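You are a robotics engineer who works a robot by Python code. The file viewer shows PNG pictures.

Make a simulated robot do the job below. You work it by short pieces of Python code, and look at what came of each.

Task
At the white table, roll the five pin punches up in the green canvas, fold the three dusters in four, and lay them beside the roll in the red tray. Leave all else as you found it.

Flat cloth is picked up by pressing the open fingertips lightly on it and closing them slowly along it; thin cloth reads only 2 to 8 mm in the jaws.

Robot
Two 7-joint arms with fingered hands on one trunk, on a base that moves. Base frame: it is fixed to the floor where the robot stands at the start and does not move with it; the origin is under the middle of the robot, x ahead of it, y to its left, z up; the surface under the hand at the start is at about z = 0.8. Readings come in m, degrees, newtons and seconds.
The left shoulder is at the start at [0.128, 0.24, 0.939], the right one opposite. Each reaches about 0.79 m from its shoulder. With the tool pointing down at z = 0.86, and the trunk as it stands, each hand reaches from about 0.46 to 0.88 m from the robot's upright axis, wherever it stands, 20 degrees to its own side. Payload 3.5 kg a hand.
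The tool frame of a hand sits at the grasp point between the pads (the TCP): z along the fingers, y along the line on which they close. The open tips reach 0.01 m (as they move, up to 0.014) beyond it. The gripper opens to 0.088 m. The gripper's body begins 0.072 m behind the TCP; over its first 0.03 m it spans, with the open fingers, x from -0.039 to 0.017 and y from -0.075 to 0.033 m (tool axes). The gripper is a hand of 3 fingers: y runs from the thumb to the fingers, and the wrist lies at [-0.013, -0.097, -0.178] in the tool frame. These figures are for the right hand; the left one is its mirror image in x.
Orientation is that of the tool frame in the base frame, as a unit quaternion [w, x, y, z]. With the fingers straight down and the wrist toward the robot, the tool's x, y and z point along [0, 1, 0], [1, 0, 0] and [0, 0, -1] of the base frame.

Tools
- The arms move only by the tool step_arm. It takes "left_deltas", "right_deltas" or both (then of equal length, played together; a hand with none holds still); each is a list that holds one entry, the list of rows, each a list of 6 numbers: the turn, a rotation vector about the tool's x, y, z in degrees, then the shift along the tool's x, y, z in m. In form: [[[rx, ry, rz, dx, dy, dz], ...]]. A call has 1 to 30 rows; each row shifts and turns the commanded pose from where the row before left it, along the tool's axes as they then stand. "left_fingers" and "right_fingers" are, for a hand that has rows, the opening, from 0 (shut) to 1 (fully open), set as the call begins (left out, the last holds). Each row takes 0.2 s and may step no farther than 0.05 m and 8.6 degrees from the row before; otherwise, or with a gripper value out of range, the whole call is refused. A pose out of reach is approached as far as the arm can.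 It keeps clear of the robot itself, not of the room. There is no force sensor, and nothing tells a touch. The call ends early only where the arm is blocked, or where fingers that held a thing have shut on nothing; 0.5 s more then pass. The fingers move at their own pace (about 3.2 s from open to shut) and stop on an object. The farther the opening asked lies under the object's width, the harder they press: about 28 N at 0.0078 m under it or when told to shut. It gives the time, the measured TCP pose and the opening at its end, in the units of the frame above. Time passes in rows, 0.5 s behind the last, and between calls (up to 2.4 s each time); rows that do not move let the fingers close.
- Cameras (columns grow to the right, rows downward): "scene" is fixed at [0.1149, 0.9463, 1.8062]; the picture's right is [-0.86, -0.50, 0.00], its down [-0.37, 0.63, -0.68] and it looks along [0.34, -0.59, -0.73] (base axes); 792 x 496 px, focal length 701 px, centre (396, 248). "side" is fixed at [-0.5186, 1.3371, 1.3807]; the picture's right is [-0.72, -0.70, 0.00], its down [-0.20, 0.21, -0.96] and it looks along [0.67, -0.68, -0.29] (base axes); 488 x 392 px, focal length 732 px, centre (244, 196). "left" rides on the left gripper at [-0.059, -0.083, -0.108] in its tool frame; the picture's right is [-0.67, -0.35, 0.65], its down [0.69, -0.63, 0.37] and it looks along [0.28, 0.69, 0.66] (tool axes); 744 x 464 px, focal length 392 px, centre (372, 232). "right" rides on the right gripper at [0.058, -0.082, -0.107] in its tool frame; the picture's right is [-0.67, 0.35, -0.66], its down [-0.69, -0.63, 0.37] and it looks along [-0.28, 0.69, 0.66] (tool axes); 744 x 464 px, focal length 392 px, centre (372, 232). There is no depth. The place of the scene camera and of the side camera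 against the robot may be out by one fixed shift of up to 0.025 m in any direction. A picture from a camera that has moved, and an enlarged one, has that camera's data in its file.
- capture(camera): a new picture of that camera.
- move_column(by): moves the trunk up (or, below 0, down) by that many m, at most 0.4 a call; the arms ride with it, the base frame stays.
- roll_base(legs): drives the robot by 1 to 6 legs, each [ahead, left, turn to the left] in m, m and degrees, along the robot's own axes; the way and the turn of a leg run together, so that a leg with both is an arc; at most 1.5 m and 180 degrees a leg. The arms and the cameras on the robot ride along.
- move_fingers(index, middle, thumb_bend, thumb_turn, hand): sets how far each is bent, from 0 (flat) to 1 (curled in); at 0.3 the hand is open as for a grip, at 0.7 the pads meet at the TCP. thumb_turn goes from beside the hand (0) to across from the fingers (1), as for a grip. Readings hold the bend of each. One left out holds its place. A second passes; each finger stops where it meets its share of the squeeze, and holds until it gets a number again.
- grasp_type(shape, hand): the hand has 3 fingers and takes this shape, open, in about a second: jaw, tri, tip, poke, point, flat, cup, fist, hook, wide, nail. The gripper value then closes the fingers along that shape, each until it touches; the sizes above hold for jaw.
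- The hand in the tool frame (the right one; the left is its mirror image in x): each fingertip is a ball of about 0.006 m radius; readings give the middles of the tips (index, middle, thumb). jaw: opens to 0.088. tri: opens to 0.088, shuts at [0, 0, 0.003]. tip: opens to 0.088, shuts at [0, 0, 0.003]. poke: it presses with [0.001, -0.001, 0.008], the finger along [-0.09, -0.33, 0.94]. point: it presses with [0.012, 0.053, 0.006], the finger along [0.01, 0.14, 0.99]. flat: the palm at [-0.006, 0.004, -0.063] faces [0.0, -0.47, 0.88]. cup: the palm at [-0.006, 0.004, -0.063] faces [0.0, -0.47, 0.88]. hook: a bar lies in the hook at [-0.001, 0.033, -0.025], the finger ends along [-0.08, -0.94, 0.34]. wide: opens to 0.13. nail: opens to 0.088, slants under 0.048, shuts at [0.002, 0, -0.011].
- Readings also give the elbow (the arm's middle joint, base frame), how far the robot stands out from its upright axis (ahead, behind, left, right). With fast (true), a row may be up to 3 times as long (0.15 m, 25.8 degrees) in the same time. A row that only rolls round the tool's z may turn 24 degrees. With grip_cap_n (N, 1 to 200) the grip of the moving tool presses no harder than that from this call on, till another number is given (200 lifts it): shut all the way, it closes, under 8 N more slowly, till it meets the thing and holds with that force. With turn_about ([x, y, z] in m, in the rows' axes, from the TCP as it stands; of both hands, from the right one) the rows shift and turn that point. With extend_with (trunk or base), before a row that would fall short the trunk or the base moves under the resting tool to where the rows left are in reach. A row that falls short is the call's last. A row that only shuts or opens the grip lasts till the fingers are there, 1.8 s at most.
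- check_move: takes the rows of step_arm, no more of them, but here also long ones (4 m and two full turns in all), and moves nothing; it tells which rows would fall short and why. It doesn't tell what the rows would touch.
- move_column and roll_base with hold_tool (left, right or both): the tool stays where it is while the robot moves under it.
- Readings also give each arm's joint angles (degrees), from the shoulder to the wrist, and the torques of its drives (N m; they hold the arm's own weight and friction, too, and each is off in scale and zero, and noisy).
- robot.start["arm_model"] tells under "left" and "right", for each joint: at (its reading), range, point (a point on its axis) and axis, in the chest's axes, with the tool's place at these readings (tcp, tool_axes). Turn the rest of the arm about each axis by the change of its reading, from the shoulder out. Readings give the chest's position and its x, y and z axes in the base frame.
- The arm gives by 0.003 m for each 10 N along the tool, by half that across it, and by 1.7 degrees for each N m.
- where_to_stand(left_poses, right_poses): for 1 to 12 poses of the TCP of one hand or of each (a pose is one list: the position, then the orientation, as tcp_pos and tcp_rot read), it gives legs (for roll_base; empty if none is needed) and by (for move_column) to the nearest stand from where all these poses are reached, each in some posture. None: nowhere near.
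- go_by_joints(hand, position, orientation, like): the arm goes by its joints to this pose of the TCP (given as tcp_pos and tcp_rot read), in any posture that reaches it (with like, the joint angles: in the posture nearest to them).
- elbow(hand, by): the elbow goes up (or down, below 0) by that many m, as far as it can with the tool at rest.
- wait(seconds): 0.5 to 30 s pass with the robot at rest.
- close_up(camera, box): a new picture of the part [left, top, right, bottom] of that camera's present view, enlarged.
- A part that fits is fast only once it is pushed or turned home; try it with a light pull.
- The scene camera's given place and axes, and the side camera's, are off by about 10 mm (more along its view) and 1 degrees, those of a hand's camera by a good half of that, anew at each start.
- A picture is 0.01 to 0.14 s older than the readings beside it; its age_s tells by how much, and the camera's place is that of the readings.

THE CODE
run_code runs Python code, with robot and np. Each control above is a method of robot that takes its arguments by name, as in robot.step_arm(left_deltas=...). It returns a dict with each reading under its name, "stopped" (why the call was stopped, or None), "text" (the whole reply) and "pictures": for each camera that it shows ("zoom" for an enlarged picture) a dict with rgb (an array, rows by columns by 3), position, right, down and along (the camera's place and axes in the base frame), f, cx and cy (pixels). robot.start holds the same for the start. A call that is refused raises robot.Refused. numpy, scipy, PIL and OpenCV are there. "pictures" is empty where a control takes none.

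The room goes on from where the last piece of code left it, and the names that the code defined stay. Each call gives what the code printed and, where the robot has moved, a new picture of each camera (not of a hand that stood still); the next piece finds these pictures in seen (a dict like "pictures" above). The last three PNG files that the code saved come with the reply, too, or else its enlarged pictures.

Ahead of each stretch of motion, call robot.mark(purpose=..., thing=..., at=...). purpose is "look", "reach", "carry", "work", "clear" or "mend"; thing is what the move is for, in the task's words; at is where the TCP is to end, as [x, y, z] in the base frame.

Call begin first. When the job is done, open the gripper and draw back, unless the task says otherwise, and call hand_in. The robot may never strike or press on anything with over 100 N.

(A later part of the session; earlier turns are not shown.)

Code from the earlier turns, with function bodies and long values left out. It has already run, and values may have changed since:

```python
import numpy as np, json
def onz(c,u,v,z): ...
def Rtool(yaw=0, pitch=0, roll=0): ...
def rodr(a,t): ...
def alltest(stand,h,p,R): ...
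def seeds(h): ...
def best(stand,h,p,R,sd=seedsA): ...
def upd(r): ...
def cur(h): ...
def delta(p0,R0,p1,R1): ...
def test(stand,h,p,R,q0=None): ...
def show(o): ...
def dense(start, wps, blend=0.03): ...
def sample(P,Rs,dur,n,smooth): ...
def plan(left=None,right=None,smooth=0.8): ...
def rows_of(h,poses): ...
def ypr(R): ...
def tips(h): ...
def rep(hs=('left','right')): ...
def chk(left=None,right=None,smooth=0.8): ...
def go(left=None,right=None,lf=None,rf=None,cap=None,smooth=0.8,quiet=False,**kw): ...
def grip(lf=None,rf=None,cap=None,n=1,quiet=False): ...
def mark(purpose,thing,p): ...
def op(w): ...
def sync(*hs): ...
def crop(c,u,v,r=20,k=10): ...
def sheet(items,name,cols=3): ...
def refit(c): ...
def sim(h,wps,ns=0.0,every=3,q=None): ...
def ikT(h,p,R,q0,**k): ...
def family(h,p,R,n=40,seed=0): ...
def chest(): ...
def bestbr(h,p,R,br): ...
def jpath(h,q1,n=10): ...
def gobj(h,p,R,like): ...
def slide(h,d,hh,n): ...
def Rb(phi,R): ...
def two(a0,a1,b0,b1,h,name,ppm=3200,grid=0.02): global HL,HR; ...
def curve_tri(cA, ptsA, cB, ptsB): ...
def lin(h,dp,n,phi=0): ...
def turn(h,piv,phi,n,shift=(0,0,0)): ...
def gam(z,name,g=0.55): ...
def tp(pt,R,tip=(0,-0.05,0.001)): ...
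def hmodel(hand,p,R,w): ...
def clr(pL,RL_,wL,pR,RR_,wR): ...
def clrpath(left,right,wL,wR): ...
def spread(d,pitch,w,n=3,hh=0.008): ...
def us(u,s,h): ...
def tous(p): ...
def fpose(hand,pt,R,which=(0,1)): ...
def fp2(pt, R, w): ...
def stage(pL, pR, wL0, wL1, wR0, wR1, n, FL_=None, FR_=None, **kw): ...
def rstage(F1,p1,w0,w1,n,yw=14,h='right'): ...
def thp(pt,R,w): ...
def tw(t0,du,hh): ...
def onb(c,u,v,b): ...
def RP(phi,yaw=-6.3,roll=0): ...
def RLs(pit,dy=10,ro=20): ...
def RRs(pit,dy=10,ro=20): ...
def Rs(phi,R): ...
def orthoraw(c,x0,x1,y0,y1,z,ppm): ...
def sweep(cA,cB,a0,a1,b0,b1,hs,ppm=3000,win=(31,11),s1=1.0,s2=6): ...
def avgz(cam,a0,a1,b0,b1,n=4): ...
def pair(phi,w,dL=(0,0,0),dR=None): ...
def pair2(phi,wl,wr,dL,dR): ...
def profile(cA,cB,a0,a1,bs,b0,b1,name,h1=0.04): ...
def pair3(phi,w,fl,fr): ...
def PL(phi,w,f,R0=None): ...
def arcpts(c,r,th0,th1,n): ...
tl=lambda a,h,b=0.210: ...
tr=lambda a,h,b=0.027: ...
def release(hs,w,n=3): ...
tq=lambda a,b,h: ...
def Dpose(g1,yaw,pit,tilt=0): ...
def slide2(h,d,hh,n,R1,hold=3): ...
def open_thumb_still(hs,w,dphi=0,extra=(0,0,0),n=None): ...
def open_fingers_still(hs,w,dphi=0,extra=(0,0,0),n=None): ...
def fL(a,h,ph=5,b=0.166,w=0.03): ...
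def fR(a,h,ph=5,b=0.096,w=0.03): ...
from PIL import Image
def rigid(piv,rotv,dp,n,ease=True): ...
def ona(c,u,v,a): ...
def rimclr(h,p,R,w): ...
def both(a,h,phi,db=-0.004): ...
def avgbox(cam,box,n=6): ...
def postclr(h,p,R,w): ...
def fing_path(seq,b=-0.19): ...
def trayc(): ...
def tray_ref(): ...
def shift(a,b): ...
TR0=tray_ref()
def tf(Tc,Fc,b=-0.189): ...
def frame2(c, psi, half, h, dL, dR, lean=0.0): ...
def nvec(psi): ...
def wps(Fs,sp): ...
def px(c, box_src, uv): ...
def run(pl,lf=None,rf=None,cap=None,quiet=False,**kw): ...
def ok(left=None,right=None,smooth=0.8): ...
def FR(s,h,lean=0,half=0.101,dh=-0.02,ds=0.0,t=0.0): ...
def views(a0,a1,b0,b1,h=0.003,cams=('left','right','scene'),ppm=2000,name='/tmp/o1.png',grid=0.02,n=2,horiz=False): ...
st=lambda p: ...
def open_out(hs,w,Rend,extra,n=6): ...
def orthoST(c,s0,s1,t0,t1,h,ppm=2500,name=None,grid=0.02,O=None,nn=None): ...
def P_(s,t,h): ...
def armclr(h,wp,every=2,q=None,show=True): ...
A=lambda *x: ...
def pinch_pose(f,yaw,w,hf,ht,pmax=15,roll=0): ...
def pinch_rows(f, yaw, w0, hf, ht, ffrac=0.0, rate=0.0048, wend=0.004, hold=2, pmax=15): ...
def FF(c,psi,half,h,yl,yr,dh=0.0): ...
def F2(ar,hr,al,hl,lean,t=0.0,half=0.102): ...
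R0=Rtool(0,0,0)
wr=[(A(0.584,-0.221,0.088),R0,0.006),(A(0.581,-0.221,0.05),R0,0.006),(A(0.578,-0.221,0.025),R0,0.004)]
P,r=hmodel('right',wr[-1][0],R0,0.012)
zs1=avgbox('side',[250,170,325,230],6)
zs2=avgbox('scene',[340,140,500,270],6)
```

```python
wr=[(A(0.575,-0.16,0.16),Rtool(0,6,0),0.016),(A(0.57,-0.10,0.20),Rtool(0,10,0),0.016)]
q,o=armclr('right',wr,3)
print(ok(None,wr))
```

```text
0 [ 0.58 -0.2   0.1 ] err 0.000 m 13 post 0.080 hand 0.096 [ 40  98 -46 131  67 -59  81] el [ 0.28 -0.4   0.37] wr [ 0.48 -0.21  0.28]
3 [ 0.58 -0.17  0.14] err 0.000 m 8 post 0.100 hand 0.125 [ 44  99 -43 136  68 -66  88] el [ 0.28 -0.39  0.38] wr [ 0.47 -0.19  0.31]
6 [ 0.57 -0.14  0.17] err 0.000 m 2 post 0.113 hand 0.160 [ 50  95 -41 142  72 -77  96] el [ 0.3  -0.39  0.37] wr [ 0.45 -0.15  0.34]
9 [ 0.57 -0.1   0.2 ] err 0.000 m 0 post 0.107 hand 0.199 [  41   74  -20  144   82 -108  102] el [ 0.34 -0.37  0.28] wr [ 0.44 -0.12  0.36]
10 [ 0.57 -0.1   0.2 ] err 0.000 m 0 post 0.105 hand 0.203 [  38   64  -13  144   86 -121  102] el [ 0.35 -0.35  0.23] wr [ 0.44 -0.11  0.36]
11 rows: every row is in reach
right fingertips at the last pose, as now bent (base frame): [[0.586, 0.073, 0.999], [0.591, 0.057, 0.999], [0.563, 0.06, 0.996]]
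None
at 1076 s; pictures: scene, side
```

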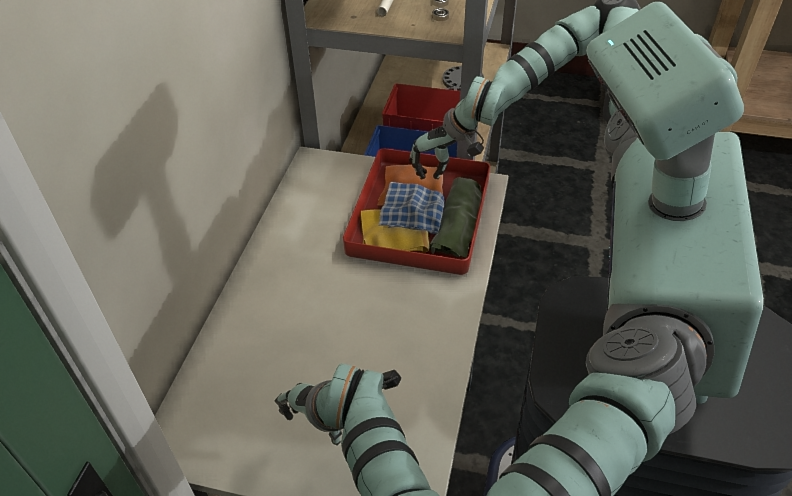

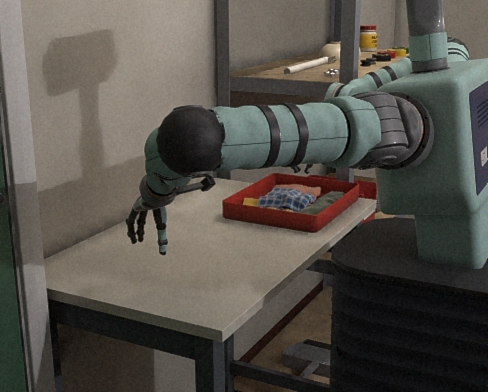

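```python
wr=[(A(0.605,-0.15,0.15),Rtool(0,3,0),0.016),(A(0.64,0.03,0.17),Rtool(10,5,0),0.02)]
q,o=armclr('right',wr,3)
if o[:,0].max()<0.002 and o[:,1].min()>5 and o[:,2].min()>0.04:
    mark('clear','red tray with the roll and dusters',(0.64,0.03,0.17))
    go(right=wr,rf=1.0)
    zs2=avgbox('scene',[335,135,505,285],8);gam(zs2,'/tmp/a.png',0.7)
    zs1=avgbox('side',[215,140,375,255],8);gam(zs1,'/tmp/b.png',0.6)
    z=avgbox('scene',[415,215,485,270],8);gam(z,'/tmp/c.png',0.55)
```

```text
0 [ 0.58 -0.2   0.1 ] err 0.000 m 14 post 0.079 hand 0.096 [ 41  97 -46 130  67 -60  81] el [ 0.28 -0.4   0.37] wr [ 0.48 -0.21  0.28]
3 [ 0.6  -0.17  0.13] err 0.000 m 12 post 0.085 hand 0.126 [ 47  93 -45 132  72 -70  85] el [ 0.3  -0.39  0.36] wr [ 0.49 -0.18  0.31]
6 [ 0.61 -0.13  0.15] err 0.000 m 12 post 0.083 hand 0.166 [ 55  84 -45 132  76 -82  91] el [ 0.34 -0.38  0.34] wr [ 0.5  -0.14  0.32]
9 [ 0.62 -0.07  0.16] err 0.000 m 13 post 0.067 hand 0.217 [ 62  73 -49 131  77 -92  96] el [ 0.39 -0.35  0.31] wr [ 0.51 -0.09  0.33]
12 [ 0.63 -0.01  0.17] err 0.000 m 17 post 0.045 hand 0.268 [ 69  63 -53 127  77 -99 100] el [ 0.43 -0.31  0.3 ] wr [ 0.52 -0.04  0.33]
15 [0.64 0.03 0.17] err 0.000 m 21 post 0.050 hand 0.306 [  73   55  -55  123   77 -102  101] el [ 0.46 -0.28  0.3 ] wr [ 0.53 -0.    0.34]
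right p [0.6397 0.0298 0.1698] ypr [ 9.7  4.5 -0. ] off [-0.3 -0.2 -0.2] w 0.087 el [ 0.46 -0.28  0.3 ] q [  74   56  -56  124   78 -102  102]
    tips [[0.686, 0.0425, 0.1708], [0.6909, 0.0282, 0.171], [0.5909, 0.0211, 0.165]] bend [0.31, 0.3, 0.3, 0.97]
at 1080 s; pictures: scene, right, side, a.png, b.png, c.png
```

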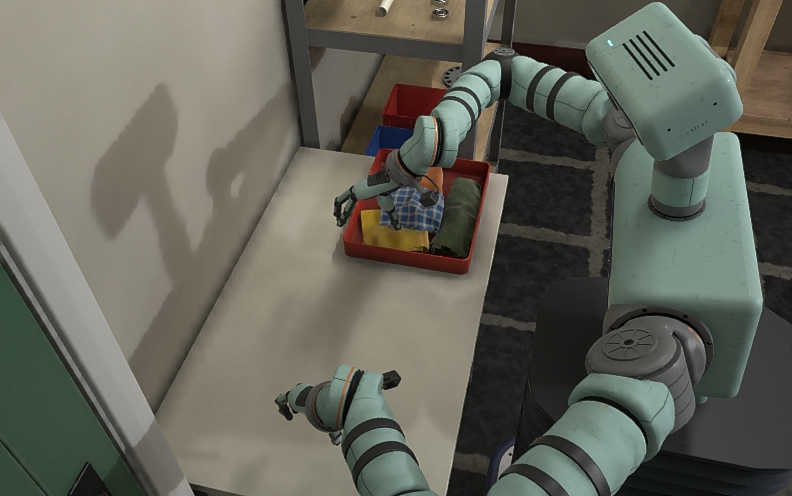

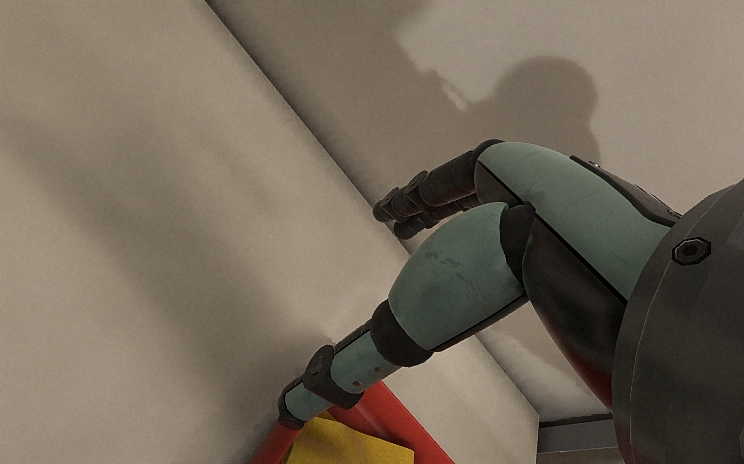

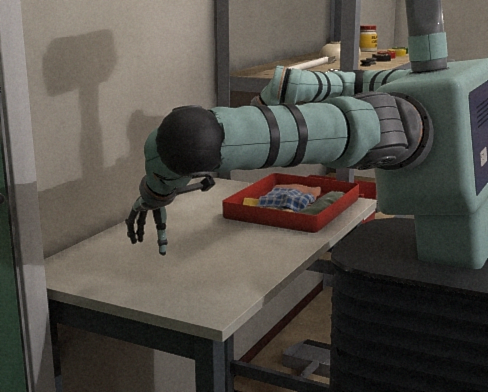

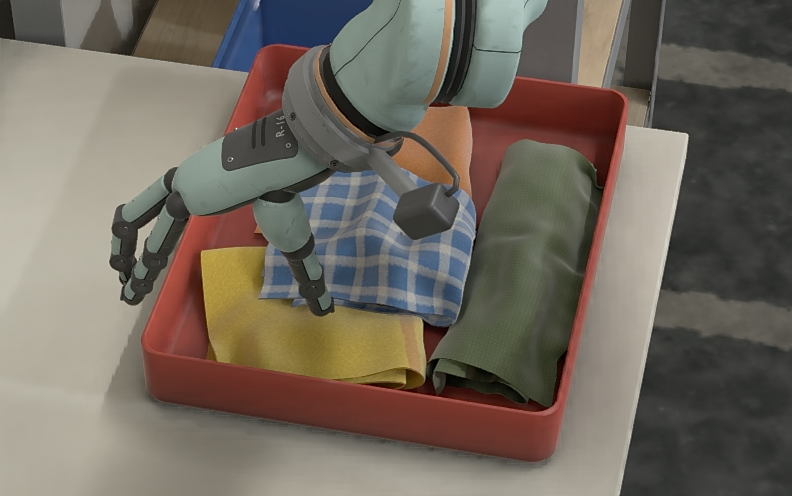

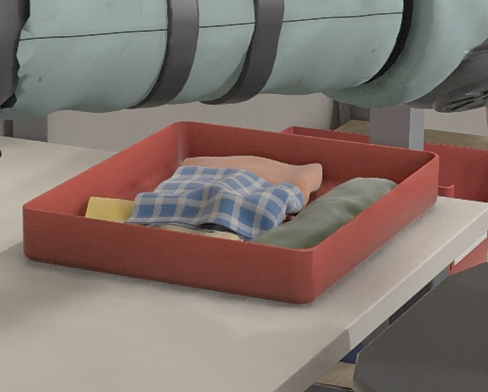

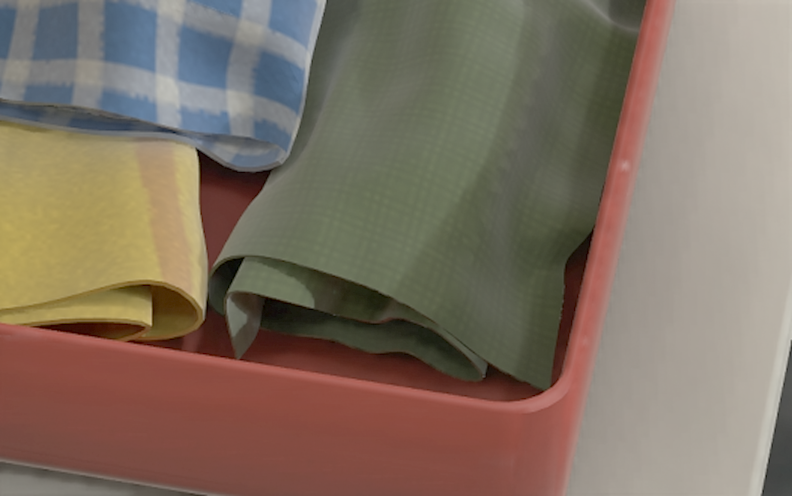

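```python
s0=robot.start['pictures']
out=[]
for cam in ('scene','side'):
    if cam in s0:
        now=np.mean([robot.capture(camera=cam)['pictures'][cam]['rgb'] for i in range(4)],0).astype('u1')
        im=np.vstack([s0[cam]['rgb'],now]) if cam=='scene' else np.hstack([s0[cam]['rgb'],now])
        Image.fromarray((255*(im/255.)**0.75).astype('u1')).save('/tmp/%s_cmp.png'%cam)
print(shift(TR0,tray_ref()))
z=avgbox('scene',[430,160,500,215],8);gam(z,'/tmp/c.png',0.55)
```

```text
[-0.   0.1]
at 1080 s; pictures: scene_cmp.png, side_cmp.png, c.png
```

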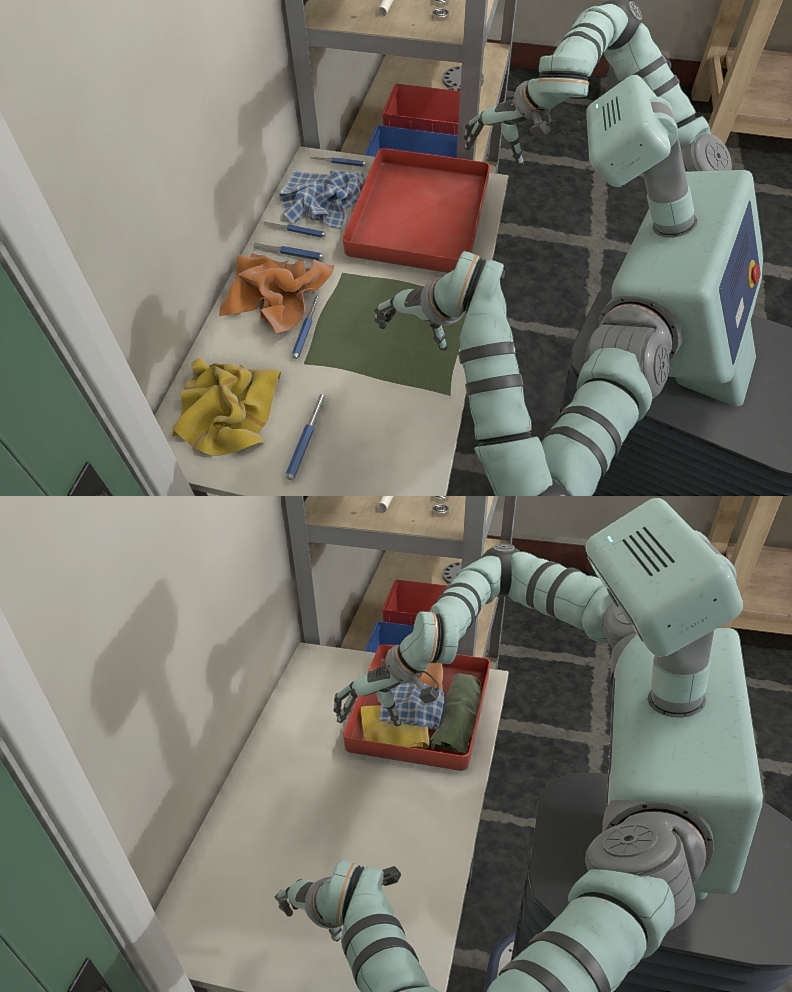

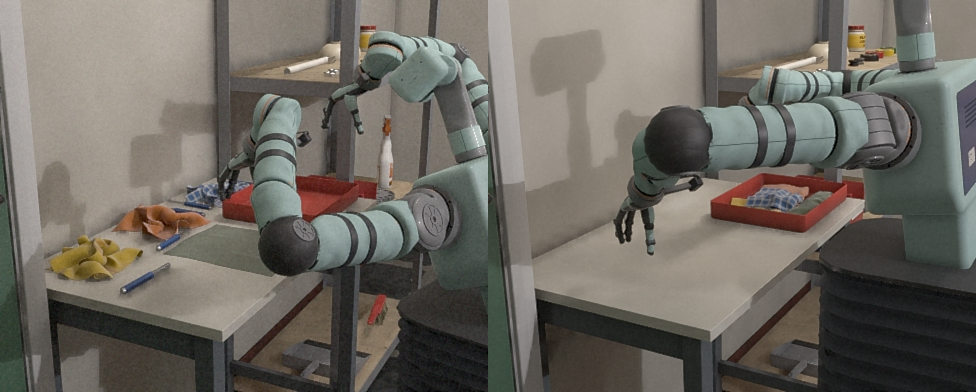

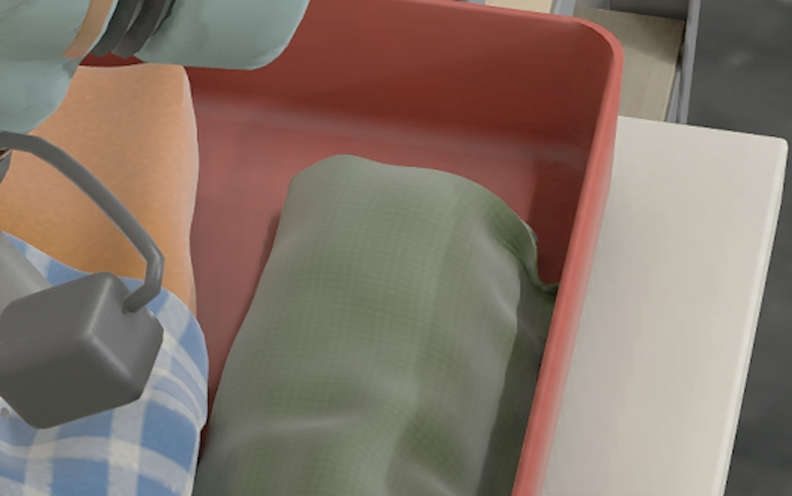

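Request:
hand_in()

```text
Handed in.
```

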